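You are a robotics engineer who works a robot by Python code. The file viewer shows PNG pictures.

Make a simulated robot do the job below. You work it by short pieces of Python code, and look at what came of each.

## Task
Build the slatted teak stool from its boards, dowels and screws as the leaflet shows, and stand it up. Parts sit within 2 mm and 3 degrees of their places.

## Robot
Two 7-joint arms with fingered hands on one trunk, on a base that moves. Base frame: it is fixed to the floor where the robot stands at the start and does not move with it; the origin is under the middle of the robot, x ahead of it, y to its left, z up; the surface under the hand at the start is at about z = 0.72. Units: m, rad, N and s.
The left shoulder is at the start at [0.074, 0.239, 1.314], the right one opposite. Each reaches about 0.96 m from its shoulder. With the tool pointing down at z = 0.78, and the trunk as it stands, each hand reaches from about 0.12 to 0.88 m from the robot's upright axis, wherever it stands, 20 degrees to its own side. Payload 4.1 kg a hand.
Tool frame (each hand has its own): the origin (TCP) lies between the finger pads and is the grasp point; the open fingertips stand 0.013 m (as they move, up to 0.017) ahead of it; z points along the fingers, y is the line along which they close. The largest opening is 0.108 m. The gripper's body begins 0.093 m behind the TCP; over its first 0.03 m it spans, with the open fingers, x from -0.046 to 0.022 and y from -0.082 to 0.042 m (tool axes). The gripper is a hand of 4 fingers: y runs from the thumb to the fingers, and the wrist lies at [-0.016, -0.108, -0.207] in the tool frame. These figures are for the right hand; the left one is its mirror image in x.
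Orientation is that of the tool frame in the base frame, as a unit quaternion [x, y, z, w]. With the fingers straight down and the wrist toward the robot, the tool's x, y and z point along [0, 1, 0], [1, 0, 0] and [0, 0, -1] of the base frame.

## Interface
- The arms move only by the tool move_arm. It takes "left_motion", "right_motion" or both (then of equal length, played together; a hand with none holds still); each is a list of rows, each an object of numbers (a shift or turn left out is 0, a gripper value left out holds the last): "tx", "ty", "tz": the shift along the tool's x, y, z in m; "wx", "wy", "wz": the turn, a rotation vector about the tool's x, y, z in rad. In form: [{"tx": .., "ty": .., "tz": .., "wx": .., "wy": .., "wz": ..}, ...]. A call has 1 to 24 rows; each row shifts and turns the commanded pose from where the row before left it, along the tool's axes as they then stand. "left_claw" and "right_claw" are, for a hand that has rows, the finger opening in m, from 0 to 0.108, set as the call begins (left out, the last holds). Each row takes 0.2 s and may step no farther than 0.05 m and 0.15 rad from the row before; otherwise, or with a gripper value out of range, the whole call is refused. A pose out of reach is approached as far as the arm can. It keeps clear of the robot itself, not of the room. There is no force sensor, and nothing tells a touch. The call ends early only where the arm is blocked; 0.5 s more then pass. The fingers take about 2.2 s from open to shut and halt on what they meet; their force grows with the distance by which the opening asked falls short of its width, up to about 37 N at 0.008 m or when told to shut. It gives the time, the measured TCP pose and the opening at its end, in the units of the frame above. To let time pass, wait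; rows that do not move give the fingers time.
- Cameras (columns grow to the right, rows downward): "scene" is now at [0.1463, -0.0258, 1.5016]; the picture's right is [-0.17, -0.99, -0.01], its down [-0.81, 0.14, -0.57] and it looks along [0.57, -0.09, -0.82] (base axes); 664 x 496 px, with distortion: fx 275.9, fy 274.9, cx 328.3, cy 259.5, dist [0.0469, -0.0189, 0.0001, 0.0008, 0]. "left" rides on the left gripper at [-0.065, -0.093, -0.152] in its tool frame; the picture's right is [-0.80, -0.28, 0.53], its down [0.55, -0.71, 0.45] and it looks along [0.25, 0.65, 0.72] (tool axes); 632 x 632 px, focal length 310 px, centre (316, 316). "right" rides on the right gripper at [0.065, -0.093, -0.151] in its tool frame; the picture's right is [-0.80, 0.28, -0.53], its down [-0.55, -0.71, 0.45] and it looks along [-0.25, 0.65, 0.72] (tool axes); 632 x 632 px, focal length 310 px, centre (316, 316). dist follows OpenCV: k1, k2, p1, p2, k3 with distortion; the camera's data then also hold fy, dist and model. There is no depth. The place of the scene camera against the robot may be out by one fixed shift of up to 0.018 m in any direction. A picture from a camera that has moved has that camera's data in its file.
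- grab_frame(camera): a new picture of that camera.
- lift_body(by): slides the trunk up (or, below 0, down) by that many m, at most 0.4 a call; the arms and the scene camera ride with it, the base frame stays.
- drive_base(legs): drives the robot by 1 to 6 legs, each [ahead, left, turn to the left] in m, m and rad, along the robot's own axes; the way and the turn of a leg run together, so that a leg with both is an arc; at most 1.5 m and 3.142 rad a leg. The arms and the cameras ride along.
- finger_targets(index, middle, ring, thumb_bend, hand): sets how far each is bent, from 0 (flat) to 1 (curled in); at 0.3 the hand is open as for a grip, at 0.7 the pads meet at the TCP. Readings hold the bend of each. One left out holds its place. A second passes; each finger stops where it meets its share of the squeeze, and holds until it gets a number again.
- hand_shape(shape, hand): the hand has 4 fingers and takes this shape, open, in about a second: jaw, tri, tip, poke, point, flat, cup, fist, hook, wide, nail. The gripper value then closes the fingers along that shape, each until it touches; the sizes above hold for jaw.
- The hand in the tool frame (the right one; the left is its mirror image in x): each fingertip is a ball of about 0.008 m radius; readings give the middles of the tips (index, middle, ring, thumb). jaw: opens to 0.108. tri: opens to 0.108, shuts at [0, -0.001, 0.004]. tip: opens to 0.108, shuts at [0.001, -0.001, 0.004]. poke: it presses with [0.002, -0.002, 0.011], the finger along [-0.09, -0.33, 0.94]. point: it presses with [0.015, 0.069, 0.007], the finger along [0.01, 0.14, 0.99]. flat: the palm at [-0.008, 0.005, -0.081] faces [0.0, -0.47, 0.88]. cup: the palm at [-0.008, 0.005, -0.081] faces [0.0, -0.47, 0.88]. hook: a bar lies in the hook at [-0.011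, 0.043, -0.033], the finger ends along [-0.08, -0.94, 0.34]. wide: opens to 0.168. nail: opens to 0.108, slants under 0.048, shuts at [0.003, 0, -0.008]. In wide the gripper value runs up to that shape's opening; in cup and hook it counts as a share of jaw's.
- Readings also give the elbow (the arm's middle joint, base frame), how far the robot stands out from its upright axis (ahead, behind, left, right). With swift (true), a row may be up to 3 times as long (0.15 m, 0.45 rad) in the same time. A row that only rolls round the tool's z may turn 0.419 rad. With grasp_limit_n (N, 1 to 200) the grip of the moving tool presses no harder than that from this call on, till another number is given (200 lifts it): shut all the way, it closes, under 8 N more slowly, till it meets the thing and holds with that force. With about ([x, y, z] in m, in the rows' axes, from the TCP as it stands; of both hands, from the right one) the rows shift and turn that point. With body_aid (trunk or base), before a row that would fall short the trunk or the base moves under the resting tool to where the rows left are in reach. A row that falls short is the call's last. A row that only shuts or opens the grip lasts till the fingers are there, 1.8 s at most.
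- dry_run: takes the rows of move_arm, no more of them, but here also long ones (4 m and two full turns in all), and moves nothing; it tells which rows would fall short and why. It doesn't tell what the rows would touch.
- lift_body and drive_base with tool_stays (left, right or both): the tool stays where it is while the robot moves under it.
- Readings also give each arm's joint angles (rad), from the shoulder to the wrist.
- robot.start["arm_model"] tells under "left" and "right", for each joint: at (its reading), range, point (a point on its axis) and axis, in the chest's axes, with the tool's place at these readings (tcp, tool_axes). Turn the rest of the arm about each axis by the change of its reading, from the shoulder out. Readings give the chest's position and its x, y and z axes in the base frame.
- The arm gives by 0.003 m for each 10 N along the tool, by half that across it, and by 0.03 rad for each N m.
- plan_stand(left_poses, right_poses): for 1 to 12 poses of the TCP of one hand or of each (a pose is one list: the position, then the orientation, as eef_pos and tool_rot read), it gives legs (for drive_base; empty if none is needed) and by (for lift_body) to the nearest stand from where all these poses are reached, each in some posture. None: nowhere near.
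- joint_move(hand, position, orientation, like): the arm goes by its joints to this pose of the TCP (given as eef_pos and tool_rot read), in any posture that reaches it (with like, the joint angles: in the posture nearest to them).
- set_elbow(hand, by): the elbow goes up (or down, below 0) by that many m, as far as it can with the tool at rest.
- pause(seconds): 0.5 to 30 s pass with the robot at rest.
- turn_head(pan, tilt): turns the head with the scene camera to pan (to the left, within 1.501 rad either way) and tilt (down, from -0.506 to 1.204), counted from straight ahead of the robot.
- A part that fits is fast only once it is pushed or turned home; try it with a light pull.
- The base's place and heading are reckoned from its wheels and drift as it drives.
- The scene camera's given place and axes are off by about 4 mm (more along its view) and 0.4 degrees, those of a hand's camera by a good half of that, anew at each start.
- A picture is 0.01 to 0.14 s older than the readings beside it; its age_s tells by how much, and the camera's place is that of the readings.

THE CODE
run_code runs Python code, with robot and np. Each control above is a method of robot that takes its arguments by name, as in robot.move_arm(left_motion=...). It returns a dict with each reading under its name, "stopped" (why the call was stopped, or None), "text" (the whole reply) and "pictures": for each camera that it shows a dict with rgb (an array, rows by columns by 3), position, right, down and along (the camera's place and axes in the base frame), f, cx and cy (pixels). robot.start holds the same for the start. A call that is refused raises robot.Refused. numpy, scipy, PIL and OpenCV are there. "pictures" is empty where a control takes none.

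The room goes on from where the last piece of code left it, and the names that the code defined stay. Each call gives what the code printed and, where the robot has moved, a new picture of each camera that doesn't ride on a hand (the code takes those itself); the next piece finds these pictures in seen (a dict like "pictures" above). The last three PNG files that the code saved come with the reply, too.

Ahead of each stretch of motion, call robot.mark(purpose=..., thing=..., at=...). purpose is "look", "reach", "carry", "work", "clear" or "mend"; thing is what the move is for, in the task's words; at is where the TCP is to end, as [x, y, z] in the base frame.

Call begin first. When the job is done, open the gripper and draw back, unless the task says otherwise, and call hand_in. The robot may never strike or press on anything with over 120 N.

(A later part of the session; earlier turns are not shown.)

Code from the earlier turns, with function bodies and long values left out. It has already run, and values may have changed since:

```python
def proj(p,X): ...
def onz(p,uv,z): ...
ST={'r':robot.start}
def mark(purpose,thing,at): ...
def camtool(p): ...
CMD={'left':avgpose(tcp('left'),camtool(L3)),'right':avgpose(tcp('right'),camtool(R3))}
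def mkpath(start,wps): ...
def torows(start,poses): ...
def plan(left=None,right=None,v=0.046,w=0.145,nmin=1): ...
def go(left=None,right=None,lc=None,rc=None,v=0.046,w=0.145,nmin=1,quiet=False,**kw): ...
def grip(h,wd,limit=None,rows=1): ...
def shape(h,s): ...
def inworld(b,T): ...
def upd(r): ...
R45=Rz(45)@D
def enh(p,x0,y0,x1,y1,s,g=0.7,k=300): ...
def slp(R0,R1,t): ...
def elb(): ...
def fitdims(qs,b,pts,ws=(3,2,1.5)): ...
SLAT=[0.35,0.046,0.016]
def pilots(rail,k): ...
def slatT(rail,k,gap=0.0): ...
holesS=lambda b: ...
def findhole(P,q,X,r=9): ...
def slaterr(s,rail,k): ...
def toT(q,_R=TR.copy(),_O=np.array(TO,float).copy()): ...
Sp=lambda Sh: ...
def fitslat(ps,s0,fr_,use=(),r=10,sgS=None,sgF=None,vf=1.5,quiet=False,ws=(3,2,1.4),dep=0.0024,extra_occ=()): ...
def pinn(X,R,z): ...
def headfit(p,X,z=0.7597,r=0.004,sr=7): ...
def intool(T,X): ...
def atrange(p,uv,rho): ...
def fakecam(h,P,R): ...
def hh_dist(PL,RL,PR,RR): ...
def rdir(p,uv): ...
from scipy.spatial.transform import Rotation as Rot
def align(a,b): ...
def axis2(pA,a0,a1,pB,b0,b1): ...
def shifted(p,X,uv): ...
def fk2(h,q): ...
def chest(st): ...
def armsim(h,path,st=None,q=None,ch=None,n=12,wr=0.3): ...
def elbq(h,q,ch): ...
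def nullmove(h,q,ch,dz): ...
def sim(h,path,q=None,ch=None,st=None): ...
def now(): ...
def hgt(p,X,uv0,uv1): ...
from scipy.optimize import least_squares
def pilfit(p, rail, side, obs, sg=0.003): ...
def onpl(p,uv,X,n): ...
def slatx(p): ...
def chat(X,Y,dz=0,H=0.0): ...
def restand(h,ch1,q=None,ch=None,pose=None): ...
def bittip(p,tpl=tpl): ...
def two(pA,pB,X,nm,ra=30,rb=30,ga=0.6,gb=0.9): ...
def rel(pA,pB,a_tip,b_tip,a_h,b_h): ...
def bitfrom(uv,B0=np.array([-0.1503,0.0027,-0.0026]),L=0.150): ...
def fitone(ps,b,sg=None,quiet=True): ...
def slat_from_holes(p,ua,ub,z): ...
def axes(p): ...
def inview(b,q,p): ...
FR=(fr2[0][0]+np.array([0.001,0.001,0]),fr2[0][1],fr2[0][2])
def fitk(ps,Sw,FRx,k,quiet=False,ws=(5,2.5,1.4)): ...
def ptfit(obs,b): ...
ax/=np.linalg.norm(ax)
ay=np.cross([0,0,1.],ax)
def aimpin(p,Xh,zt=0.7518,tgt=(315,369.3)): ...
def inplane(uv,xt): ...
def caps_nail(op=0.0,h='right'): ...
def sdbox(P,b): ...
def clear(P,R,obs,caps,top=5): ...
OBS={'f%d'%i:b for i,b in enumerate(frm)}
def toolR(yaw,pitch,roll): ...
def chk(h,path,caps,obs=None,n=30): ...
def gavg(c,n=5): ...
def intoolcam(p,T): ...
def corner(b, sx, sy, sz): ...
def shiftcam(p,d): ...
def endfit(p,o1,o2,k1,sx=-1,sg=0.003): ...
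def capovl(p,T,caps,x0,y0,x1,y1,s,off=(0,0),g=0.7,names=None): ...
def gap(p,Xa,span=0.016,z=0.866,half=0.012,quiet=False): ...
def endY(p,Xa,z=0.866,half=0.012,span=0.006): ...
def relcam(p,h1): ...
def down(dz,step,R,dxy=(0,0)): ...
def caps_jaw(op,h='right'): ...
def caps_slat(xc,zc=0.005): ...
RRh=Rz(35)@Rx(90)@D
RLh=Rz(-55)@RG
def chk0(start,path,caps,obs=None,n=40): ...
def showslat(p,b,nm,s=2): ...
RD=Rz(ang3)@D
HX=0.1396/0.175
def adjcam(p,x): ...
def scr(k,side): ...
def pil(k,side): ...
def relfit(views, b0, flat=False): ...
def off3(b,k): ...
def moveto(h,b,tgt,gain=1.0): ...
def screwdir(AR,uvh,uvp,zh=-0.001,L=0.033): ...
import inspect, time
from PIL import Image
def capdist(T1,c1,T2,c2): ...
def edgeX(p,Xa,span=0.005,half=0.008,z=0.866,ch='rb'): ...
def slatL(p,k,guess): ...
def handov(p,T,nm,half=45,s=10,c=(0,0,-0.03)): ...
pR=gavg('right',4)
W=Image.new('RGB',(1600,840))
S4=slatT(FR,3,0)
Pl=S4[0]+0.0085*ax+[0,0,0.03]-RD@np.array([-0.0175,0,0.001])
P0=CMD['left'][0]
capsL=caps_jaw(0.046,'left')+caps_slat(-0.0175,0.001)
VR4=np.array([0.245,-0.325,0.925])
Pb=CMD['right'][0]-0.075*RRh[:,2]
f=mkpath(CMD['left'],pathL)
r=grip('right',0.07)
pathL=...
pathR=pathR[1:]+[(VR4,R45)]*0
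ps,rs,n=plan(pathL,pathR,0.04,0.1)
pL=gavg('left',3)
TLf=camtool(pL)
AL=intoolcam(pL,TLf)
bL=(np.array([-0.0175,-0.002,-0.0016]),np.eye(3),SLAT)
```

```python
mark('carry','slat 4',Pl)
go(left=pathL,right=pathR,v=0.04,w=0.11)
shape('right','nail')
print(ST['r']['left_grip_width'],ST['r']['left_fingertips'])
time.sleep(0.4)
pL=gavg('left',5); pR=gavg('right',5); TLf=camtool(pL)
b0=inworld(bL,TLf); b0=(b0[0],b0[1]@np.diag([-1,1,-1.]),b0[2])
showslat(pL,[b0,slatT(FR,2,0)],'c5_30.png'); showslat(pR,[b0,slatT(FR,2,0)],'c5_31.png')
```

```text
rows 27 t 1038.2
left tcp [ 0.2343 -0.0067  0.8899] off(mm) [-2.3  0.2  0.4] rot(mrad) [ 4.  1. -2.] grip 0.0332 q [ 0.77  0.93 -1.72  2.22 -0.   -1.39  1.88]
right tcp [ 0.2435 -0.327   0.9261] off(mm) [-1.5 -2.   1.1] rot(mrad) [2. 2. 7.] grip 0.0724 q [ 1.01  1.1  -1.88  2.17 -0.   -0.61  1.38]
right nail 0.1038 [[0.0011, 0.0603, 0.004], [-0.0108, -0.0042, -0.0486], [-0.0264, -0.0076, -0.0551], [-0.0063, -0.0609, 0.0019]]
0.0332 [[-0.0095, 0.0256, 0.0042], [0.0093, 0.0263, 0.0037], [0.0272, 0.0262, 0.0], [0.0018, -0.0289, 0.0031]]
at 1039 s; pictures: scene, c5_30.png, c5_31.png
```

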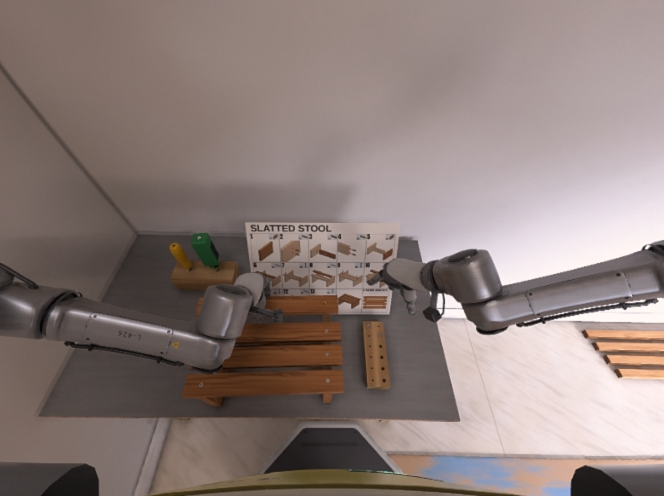

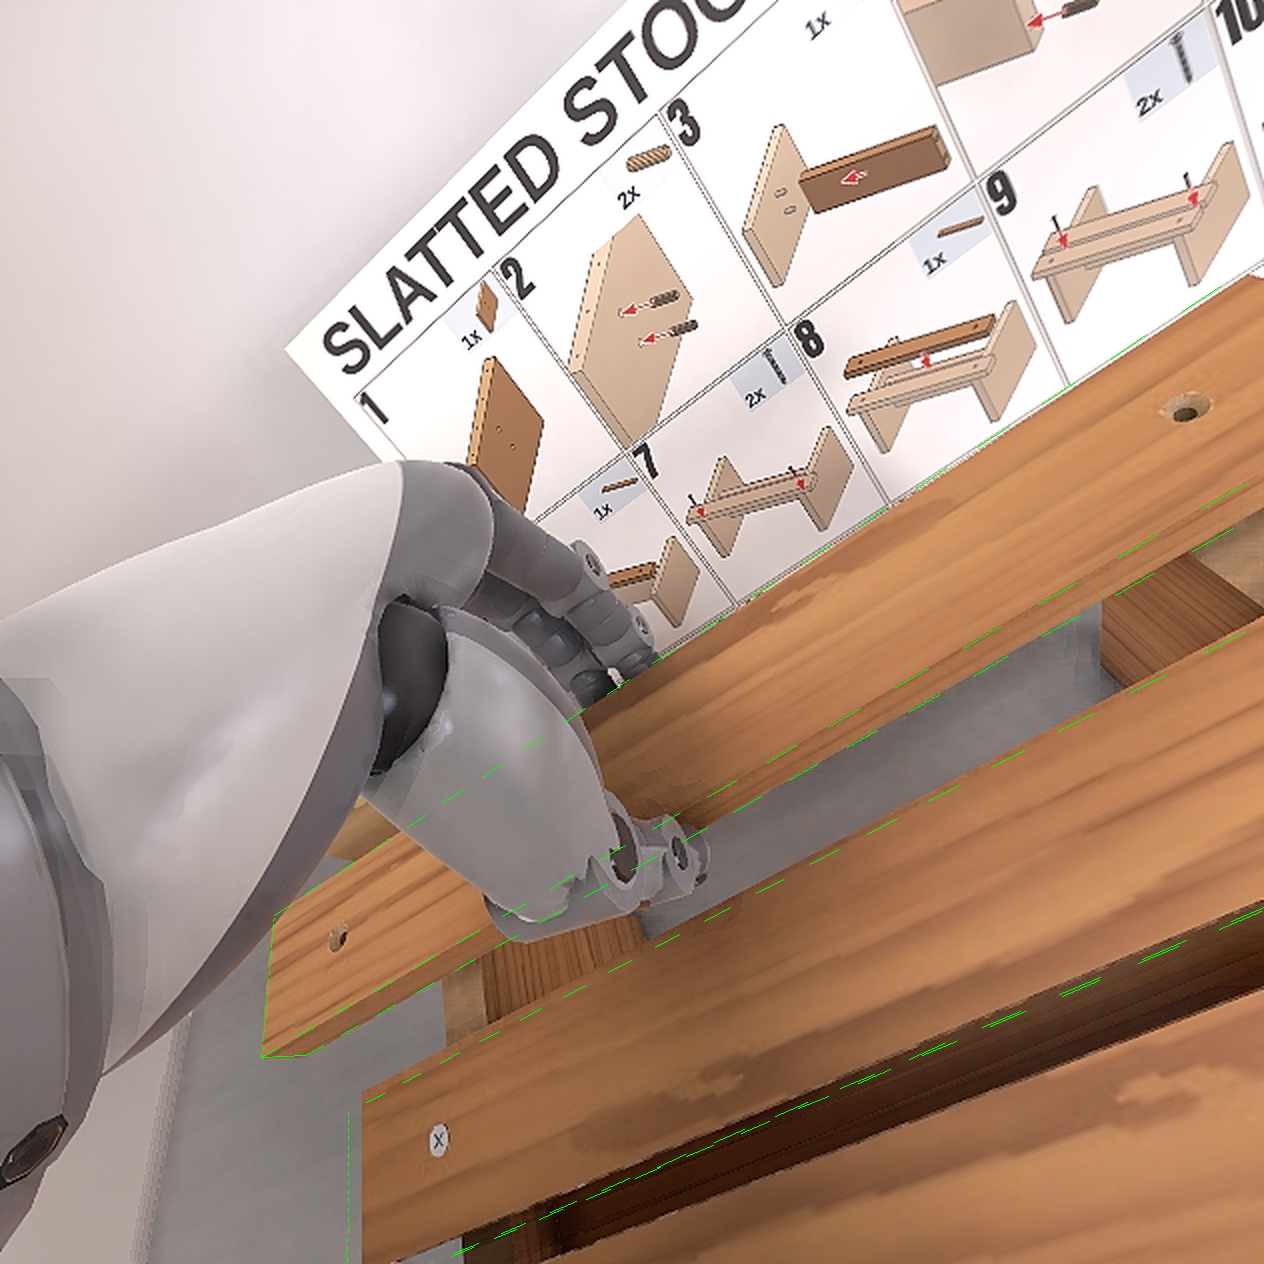

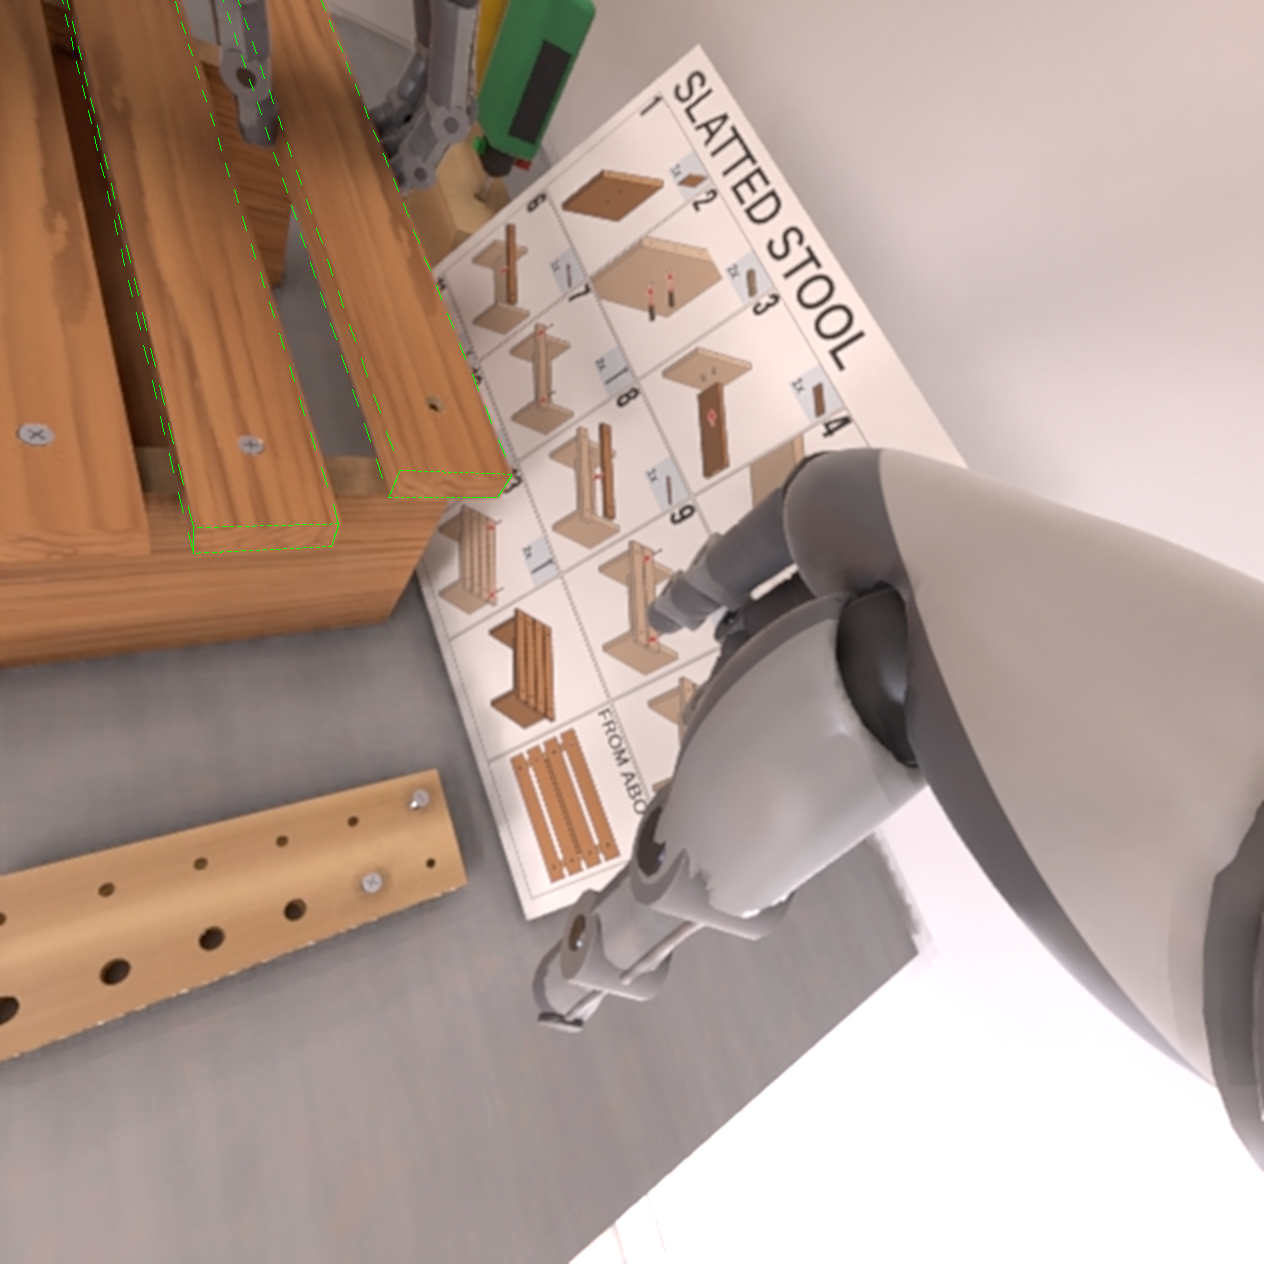

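```python
enh(pR,80,185,270,290,7).save('c5_32.png')
enh(pL,120,445,240,590,7).save('c5_33.png')
W=Image.new('RGB',(1200,600)); W.paste(enh(pL,578,189,608,219,20),(0,0)); W.paste(enh(pR,3,202,33,232,20),(600,0)); W.save('c5_34.png')
```

```text
at 1039 s; pictures: c5_32.png, c5_33.png, c5_34.png
```

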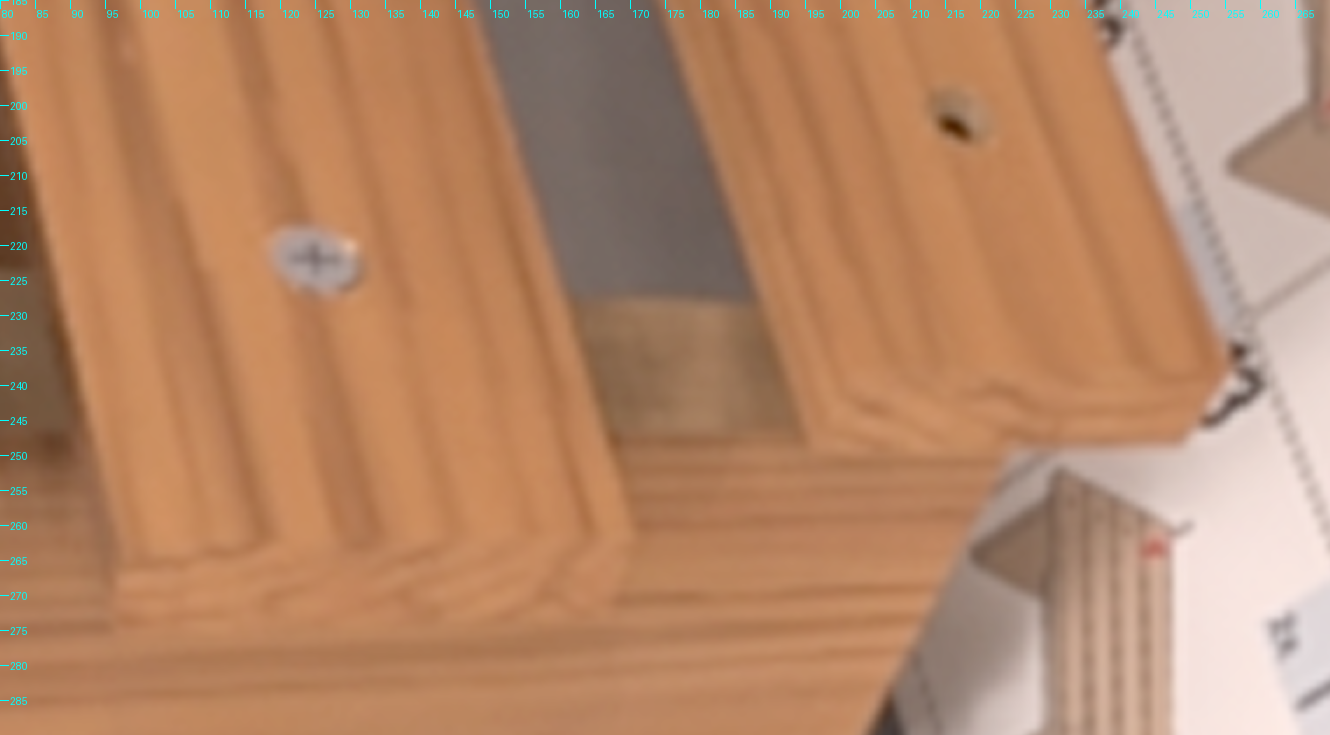

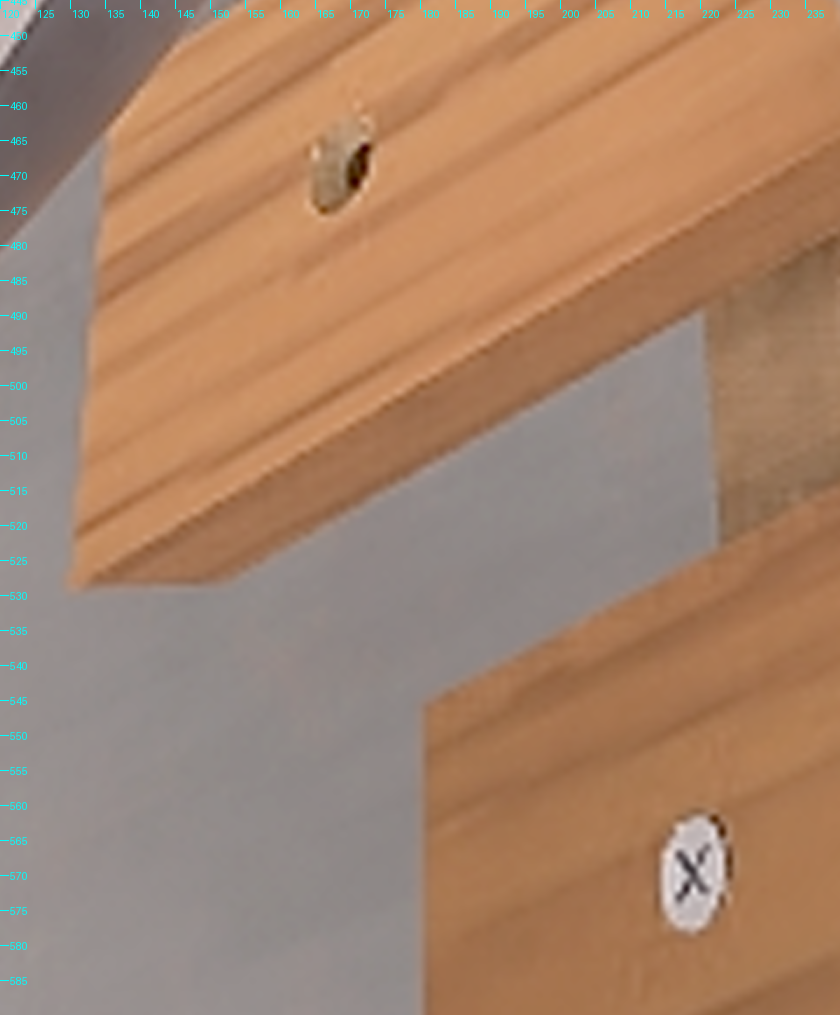

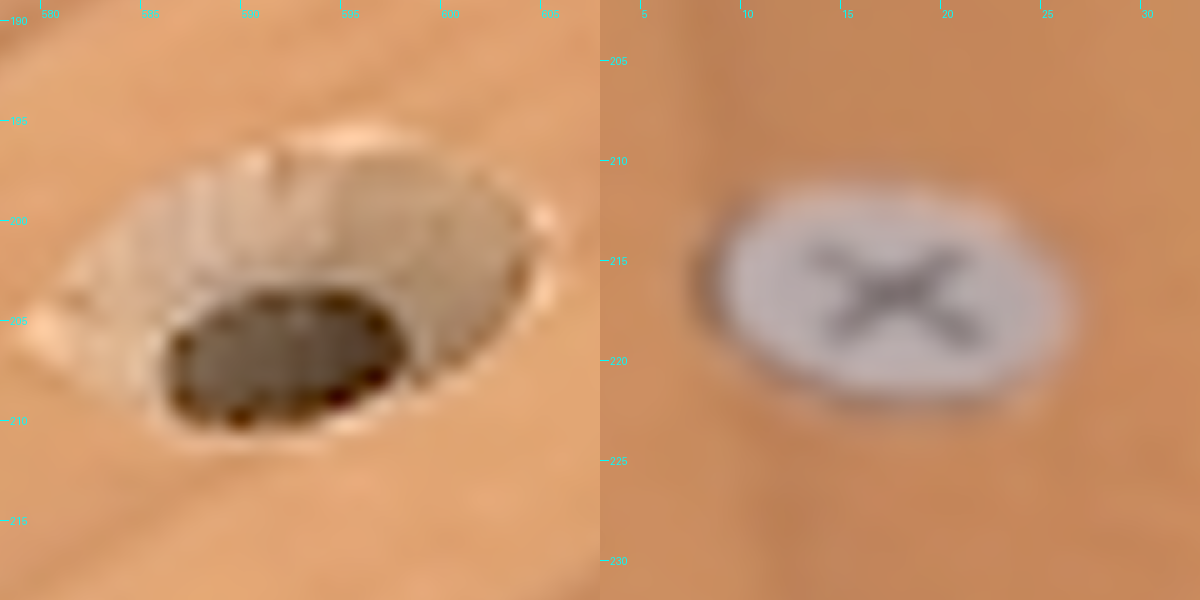

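```python
S3=slatT(FR,2,0)
def onedge(p,a,b,uv):
    ts=np.linspace(0,1,701); U=np.array([proj(p,a+t*(b-a)) for t in ts]); t=ts[np.linalg.norm(U-np.array(uv),axis=1).argmin()]; return a+t*(b-a)
eL=[(onedge(pL,corner(S3,-1,1,1),corner(S3,1,1,1),uv),uv) for uv in [(560.5,343.3),(325.,469.)]]
vL=(pL,[(scr(2,'L'),(219.2,569.7)),(corner(S3,1,1,1),(180.5,545.5))]+eL,[((-HX,0,1),(592.4,203.3)),((HX,0,1),(168.7,468.5)),((1,-1,1),(129.7,529.)),((1,-1,-1),(152.5,528.))])
vR=(pR,[(scr(1,'R'),(17.5,216.8)),(scr(2,'R'),(125.2,222.)),(corner(S3,-1,1,1),(170.7,261.3))],[((-HX,0,1),(217.,201.7)),((-1,1,1),(255.7,238.)),((-1,1,-1),(249.,248.3)),((-1,-1,-1),(195.5,249.))])
b4=relfit([vL,vR],b0); o=off3(b4,3)
```

```text
res [-1.4, -0.2, -0.6, 0.8, -0.3, 0.8, 2.7, -1.2, -0.3, -0.3, -0.3, 0.4, 0.3, -0.2, -0.1, -0.1, 0.5, 0.1, -0.0, -0.2, -0.1, -0.4, -0.6, -1.2, 0.7, 0.0, -0.2, 1.1, -0.4, 0.7]
cams [[-1.9 -3.2  1.  15.8  4.1 11.5]
 [-0.4  0.9 -2.7  0.6 -0.1 -1.7]]
L [ 0.8 -0.1 36.7] R [ 3.   0.  30.2] roll -0.5
at 1039 s; pictures: none, as the robot has not moved
```

```python
def relfit2(views,b0,flat=False):
    n=len(views)
    def mk(x): return (b0[0]+x[:3],Rot.from_rotvec(x[3:6]).as_matrix()@b0[1],b0[2])
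    def ed(q,a,b,uv):
        r=rdir(q,np.array(uv,float)); nn=np.cross(a-q['position'],b-q['position']); nn/=np.linalg.norm(nn); return 330*(r@nn)/np.linalg.norm(r)
    def f(x):
        b=mk(x); r=[]
        for i,(p,F,S,E,SE) in enumerate(views):
            q=adjcam(p,x[6+6*i:12+6*i])
            for X,uv in F: r+=list(proj(q,X)-np.array(uv))
            for c,uv in S: r+=list(proj(q,corner(b,*c))-np.array(uv))
            for a_,b_,uv in E: r.append(ed(q,a_,b_,uv))
            for (sy,sz),uv in SE: r.append(ed(q,corner(b,-1,sy,sz),corner(b,1,sy,sz),uv))
        pr=np.concatenate([np.r_[x[6+6*i:9+6*i]/0.004,x[9+6*i:12+6*i]/0.005] for i in range(n)])
        sp=np.r_[x[:2]/0.03,x[2]/(0.0001 if flat else 0.03),x[3:5]/(0.0003 if flat else 0.1),x[5]/0.1]
        return np.r_[np.array(r)/0.6,pr,sp]
    s_=least_squares(f,np.zeros(6+6*n),x_scale=1e-3); m=len(s_.fun)-6*n-6
    print('res',np.round(s_.fun[:m]*0.6,1).tolist()); print('cams',np.round(s_.x[6:].reshape(n,6)*1000,1))
    return mk(s_.x),s_.x
e3=(corner(S3,-1,1,1),corner(S3,1,1,1))
vL2=(pL,vL[1][:2],vL[2],[e3+((560.5,343.3),),e3+((325.,469.),)],[])
vR2=(pR,vR[1],vR[2],[],[])
b4,xx=relfit2([vL2,vR2],b0); o=off3(b4,3)
```

```text
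res [0.3, -0.4, -0.4, 0.6, -0.1, -0.1, 0.2, -0.3, 0.1, 0.1, -0.3, 0.0, 0.2, -0.0, 0.2, -0.0, 0.0, -0.0, -0.1, -0.1, -0.5, -0.8, 0.3, -0.3, -0.3, 0.6, 0.2, 0.6]
cams [[-2.6  4.2  0.1  2.7  1.1  7.2]
 [-0.   1.4 -2.9 -0.3 -1.1  1.4]]
L [ 0.9  2.8 34.9] R [ 4.6  3.  27.2] roll 0.4
at 1039 s; pictures: none, as the robot has not moved
```

```python
S4=slatT(FR,3,0)
b4s=(b4[0],b4[1]*np.sign(np.sum(b4[1]*S4[1],0)),b4[2])
tg=(S4[0]+0.0085*ax+0.0005*ay+[0,0,0.006],S4[1],S4[2])
P1,R1=moveto('left',b4s,tg); print(P1,np.degrees(Rot.from_matrix(R1@RD.T).as_rotvec()))
mark('carry','slat 4',P1+[0,0,-0.006])
go(left=[(P1+[0,0,0.017],R1),(P1,R1)],v=0.009)
time.sleep(0.5)
pL=gavg('left',5); pR=gavg('right',5); TLf=camtool(pL)
enh(pR,80,185,270,290,7).save('c5_35.png')
enh(pL,100,440,240,600,6).save('c5_36.png')
W=Image.new('RGB',(1500,600)); W.paste(enh(pL,578,189,608,219,16),(0,0)); W.paste(enh(pR,3,202,33,232,16),(500,0)); W.paste(enh(pL,532,240,632,360,5),(1000,0)); W.save('c5_37.png')
```

```text
[ 0.2424 -0.0095  0.864 ] [-1.5752  0.1441 -0.7446]
rows 5 t 1040.6
left tcp [ 0.2398 -0.0081  0.8632] off(mm) [-2.6  1.4 -0.8] rot(mrad) [ 3. -0. -6.] grip 0.034 q [ 0.75  0.92 -1.73  2.14 -0.04 -1.28  1.9 ]
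at 1041 s; pictures: scene, c5_35.png, c5_36.png, c5_37.png
```

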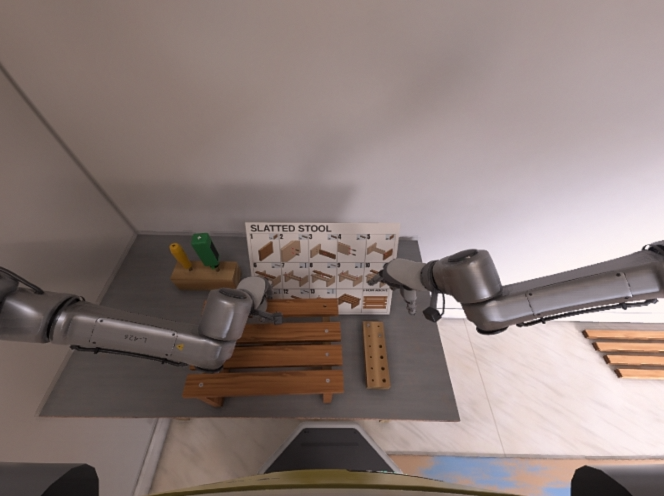

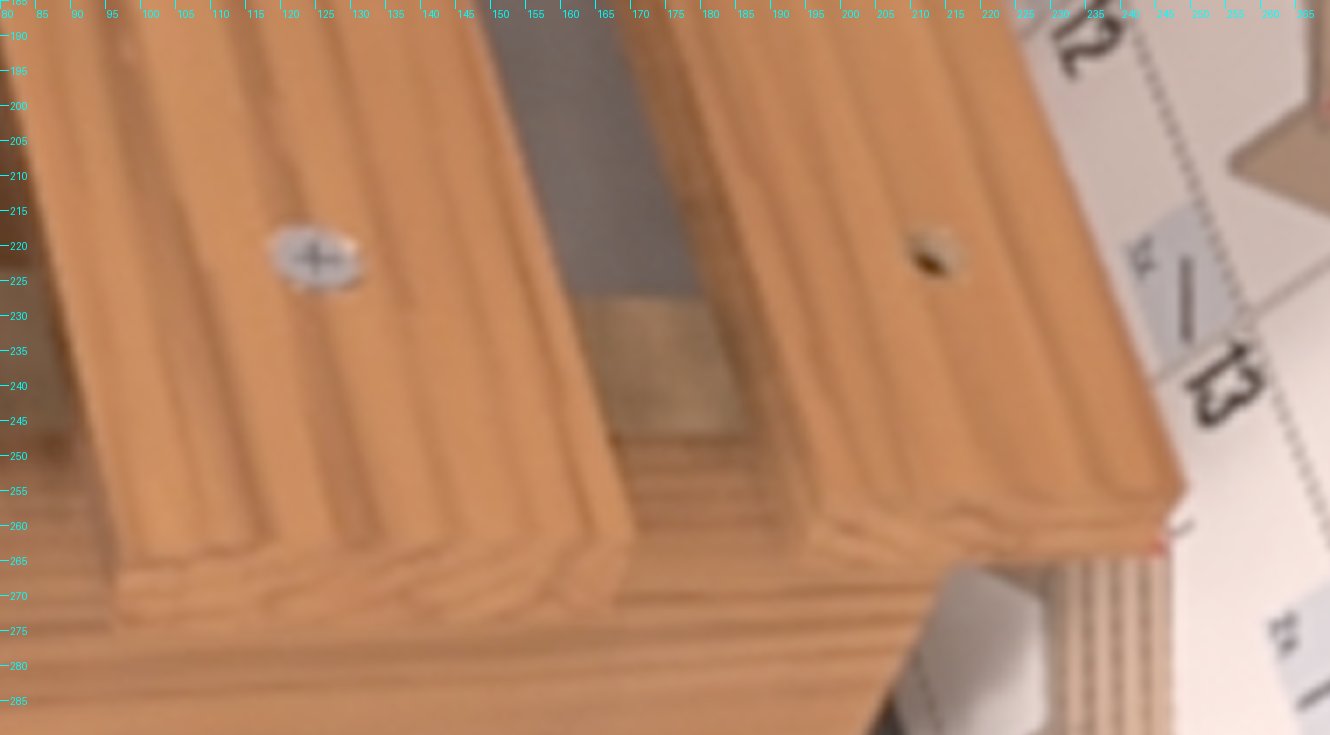

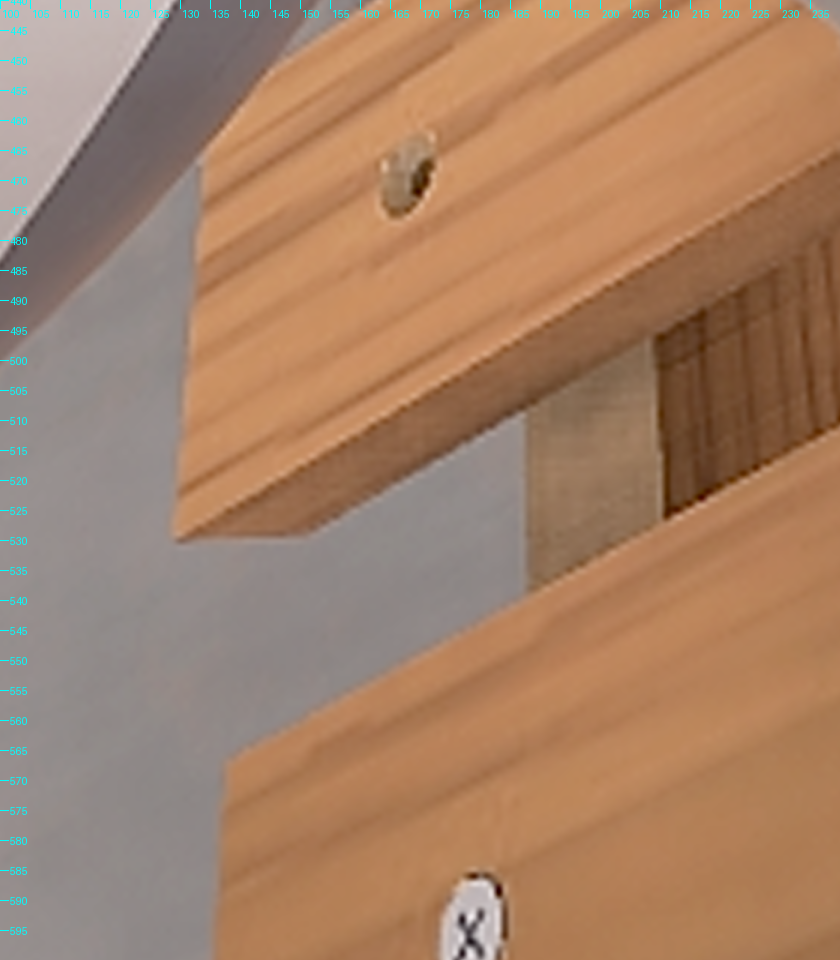

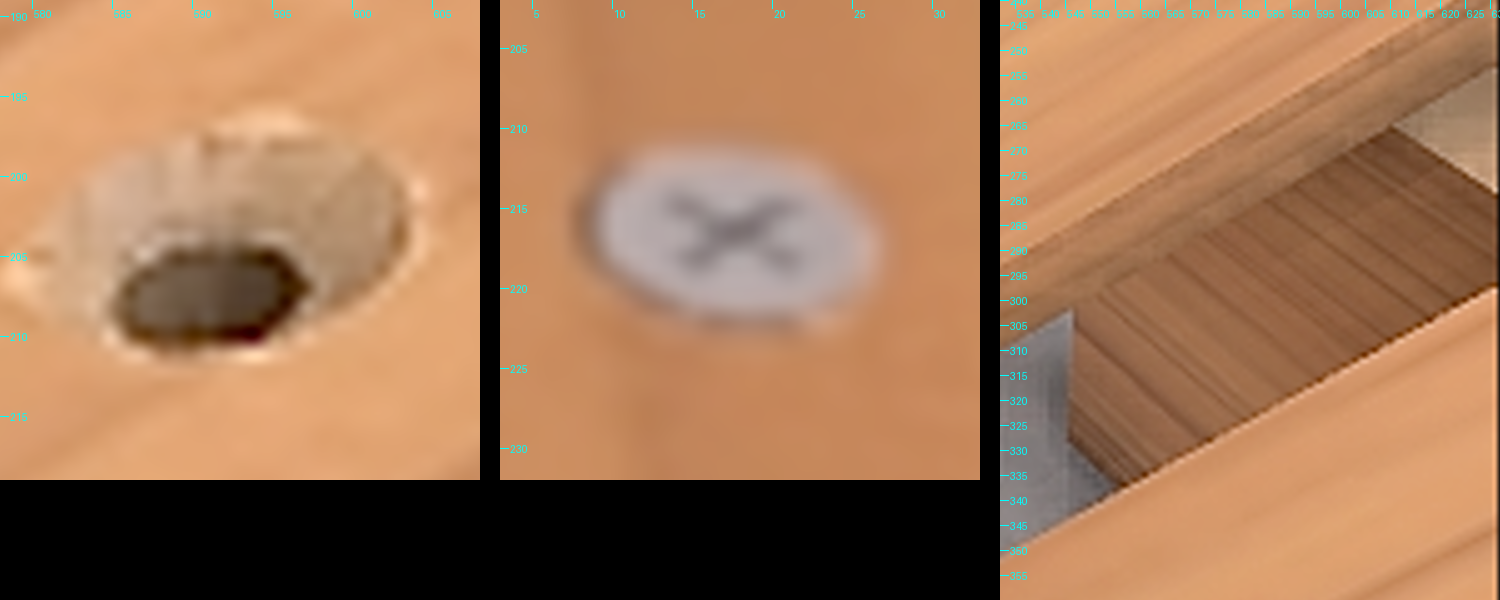

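```python
vL2=(pL,[(scr(2,'L'),(178.7,595.7)),(corner(S3,1,1,1),(137.7,567.))],[((-HX,0,1),(591.4,203.9)),((HX,0,1),(167.8,469.)),((1,-1,1),(128.7,530.2)),((1,-1,-1),(151.5,529.2))],[e3+((557.5,337.3),),e3+((631.,297.3),),e3+((210.5,526.7),)],[])
vR2=(pR,[(scr(1,'R'),(17.4,216.7)),(scr(2,'R'),(125.1,221.9)),(corner(S3,-1,1,1),(170.7,261.3))],[((-HX,0,1),(213.8,221.)),((-1,1,1),(249.7,254.7)),((-1,1,-1),(244.,264.3))],[],[((-1,-1),(168.5,187.)),((-1,-1),(180.5,227.))])
b4,xx=relfit2([vL2,vR2],tg); o=off3(b4,3)
```

```text
res [0.4, -0.2, -0.4, 0.2, -0.1, -0.0, 0.2, -0.1, 0.0, 0.1, -0.3, -0.2, 0.0, -0.1, 0.3, 0.3, -0.1, 0.1, -0.0, -0.2, -0.1, -0.4, -0.1, 0.7, -0.2, 0.0, 0.3, 0.9, -0.1]
cams [[-2.   4.1 -0.3  3.2 -0.4  7.7]
 [ 0.5  1.8 -2.5 -2.2 -0.1  2.9]]
L [8.4 2.2 6. ] R [8.8 2.2 4.3] roll 0.8
at 1041 s; pictures: none, as the robot has not moved
```

```python
b4s=(b4[0],b4[1]*np.sign(np.sum(b4[1]*S4[1],0)),b4[2])
tg=(S4[0]+0.0085*ax+0.0002*ay+[0,0,-0.001],S4[1],S4[2])
P1,R1=moveto('left',b4s,tg,gain=0.7); print(np.round((P1-CMD['left'][0])*1000,1))
go(left=[(P1+[0,0,0.004],R1),(P1+[0,0,0.002],R1),(P1,R1)],v=0.003)
time.sleep(0.5)
pL=gavg('left',5); pR=gavg('right',5); TLf=camtool(pL)
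enh(pR,80,185,270,290,7).save('c5_38.png')
enh(pL,100,440,240,620,5).save('c5_39.png')
W=Image.new('RGB',(1500,600)); W.paste(enh(pL,578,189,608,219,16),(0,0)); W.paste(enh(pR,3,202,33,232,16),(500,0)); W.paste(enh(pL,532,240,632,360,5),(1000,0)); W.save('c5_40.png')
```

```text
[-0.1 -2.1 -6.3]
rows 3 t 1041.7
left tcp [ 0.241  -0.0095  0.8593] off(mm) [-1.3  2.   1.6] rot(mrad) [ 0.  2. -7.] grip 0.0335 q [ 0.74  0.92 -1.72  2.13 -0.04 -1.26  1.9 ]
at 1042 s; pictures: scene, c5_38.png, c5_39.png, c5_40.png
```

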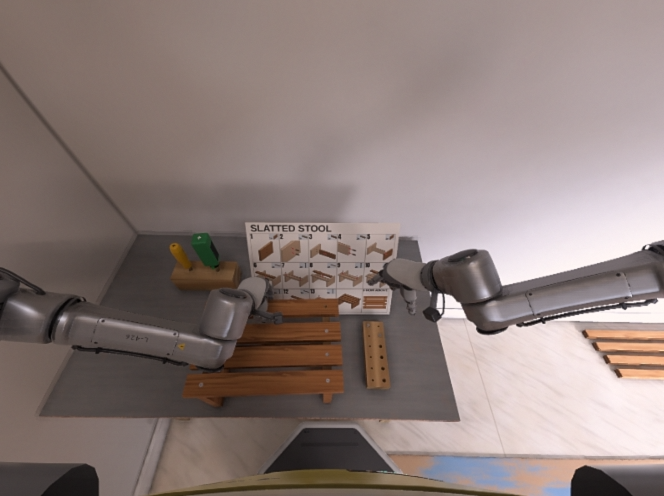

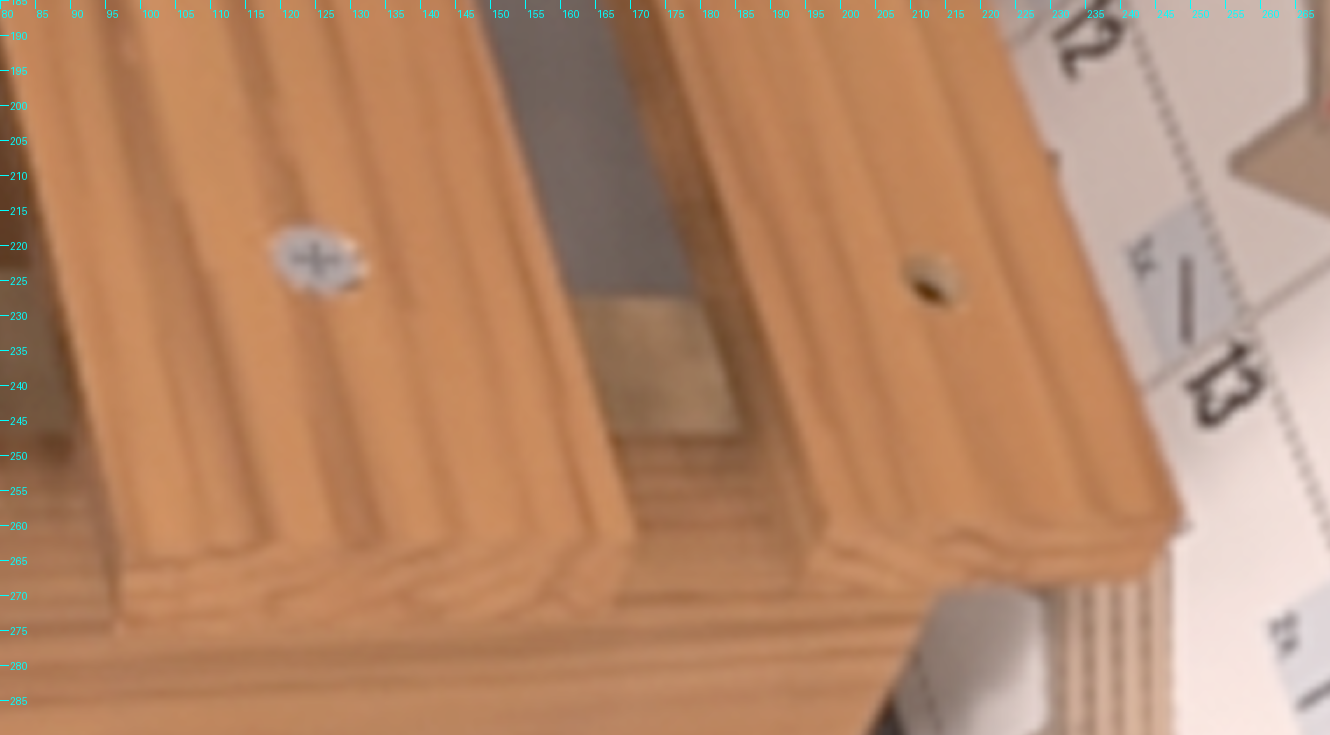

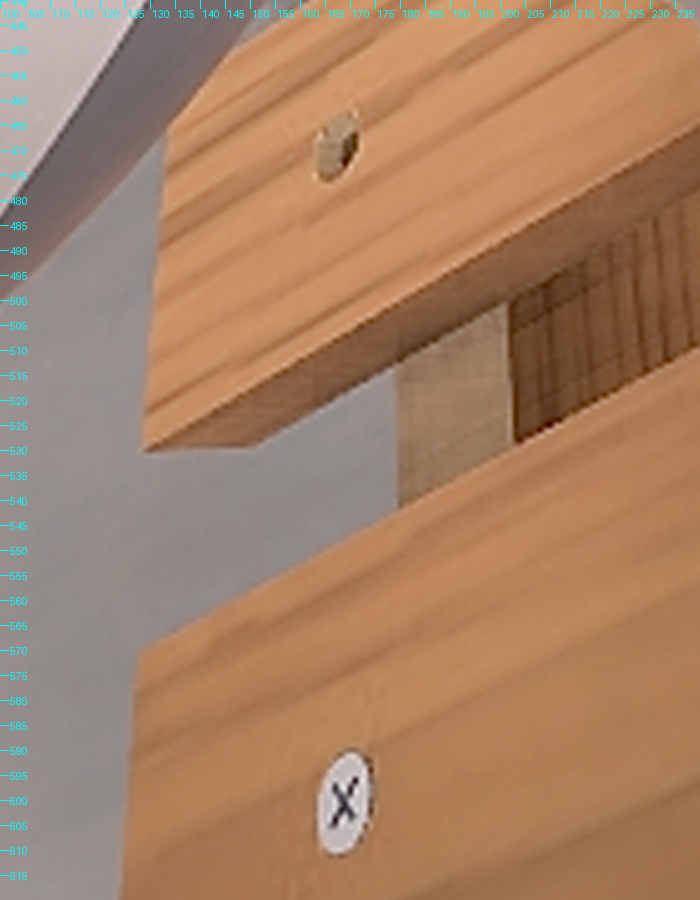

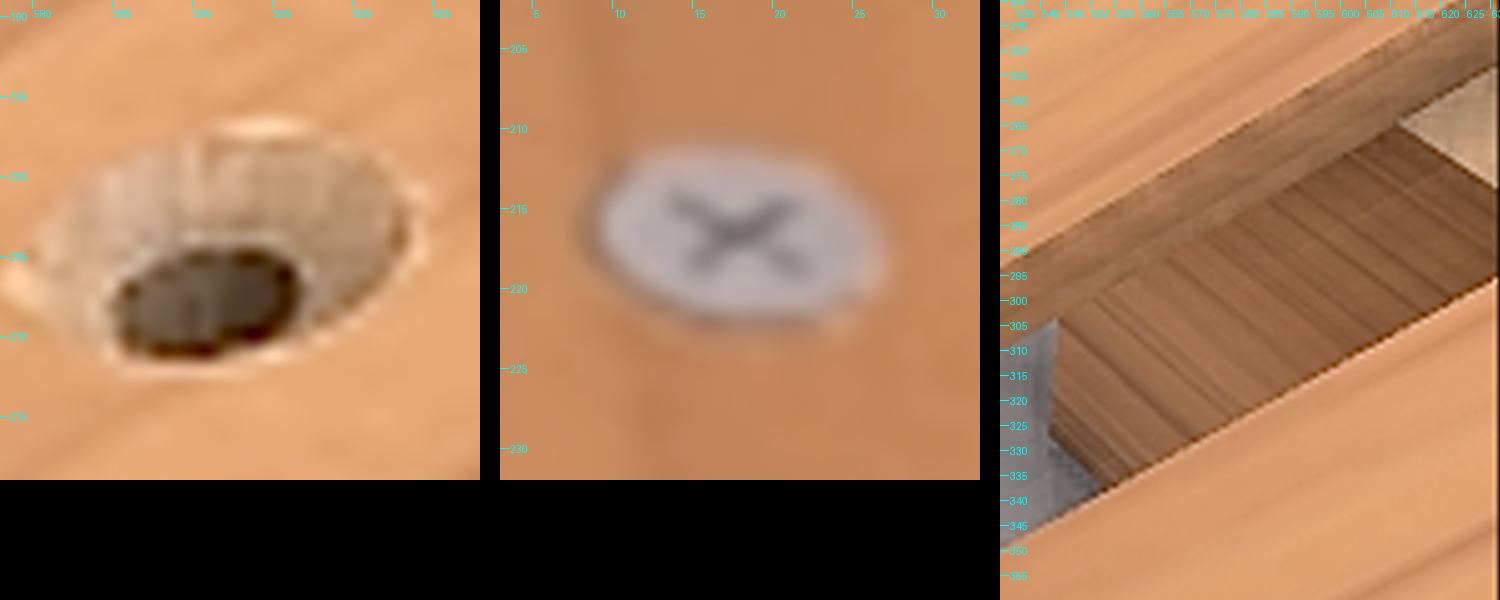

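```python
vL2=(pL,[(scr(2,'L'),(169.,600.3)),(corner(S3,1,1,1),(127.8,571.))],[((-HX,0,1),(591.2,204.3)),((HX,0,1),(167.5,469.2)),((1,-1,1),(128.5,530.4)),((1,-1,-1),(151.3,529.4))],[e3+((554.,337.3),),e3+((631.,295.3),),e3+((203.,528.5),)],[])
vR2=(pR,[(scr(1,'R'),(17.6,216.7)),(scr(2,'R'),(125.3,222.1)),(corner(S3,-1,1,1),(170.9,261.5))],[((-HX,0,1),(213.4,225.)),((-1,1,1),(249.3,258.7)),((-1,1,-1),(243.5,268.))],[],[((-1,-1),(167.5,187.)),((-1,-1),(179.7,227.))])
b4,xx=relfit2([vL2,vR2],tg); o=off3(b4,3)
```

```text
res [0.5, -0.2, -0.6, 0.0, -0.1, -0.0, 0.2, -0.1, -0.0, 0.2, -0.3, -0.2, 0.0, -0.1, 0.7, 0.3, -0.0, 0.1, -0.1, -0.2, -0.1, -0.1, 0.0, 0.7, -0.4, 0.1, 0.3, 1.0, 0.3]
cams [[-2.9  3.8 -1.   3.5 -0.6  7.9]
 [ 0.7  2.1 -2.6 -2.9 -0.1  4.3]]
L [9.1 0.7 0.7] R [9.  0.7 1. ] roll 0.3
at 1042 s; pictures: none, as the robot has not moved
```

```python
P0,R0=CMD['left']; P1=P0+[0,-0.001,-0.0013]
r=upd(robot.move_arm(left_motion=torows(CMD['left'],[(P0+[0,-0.001,-0.0002],R0),(P1,R0)]))); CMD['left']=(P1,R0)
mark('clear','slat 4',P1+[0,0,0.04])
r=grip('left',0.049)
go(left=[(P1+[0,0,0.015],R0),(P1+[0,0,0.038],R0)],v=0.012)
time.sleep(0.5)
pL=gavg('left',5); pR=gavg('right',5); TLf=camtool(pL)
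enh(pR,80,185,270,290,7).save('c5_41.png')
Image.fromarray(np.asarray(pL['rgb']).astype(np.uint8)).save('c5_42.png')
enh(pL,165,440,300,590,6).save('c5_43.png')
```

```text
left grip 0.0487 bend [0.51, 0.52, 0.51, 0.53] tips [[-0.0092, 0.0328, 0.0036], [0.0101, 0.0311, 0.0036], [0.0275, 0.033, 0.0012], [0.0031, -0.0329, 0.0024]]
rows 5 t 1045.5
left tcp [ 0.2411 -0.0113  0.8942] off(mm) [-1.2  1.2 -0.2] rot(mrad) [-2.  1. -7.] grip 0.0494 q [ 0.79  0.95 -1.71  2.22  0.02 -1.32  1.89]
at 1046 s; pictures: scene, c5_41.png, c5_42.png, c5_43.png
```

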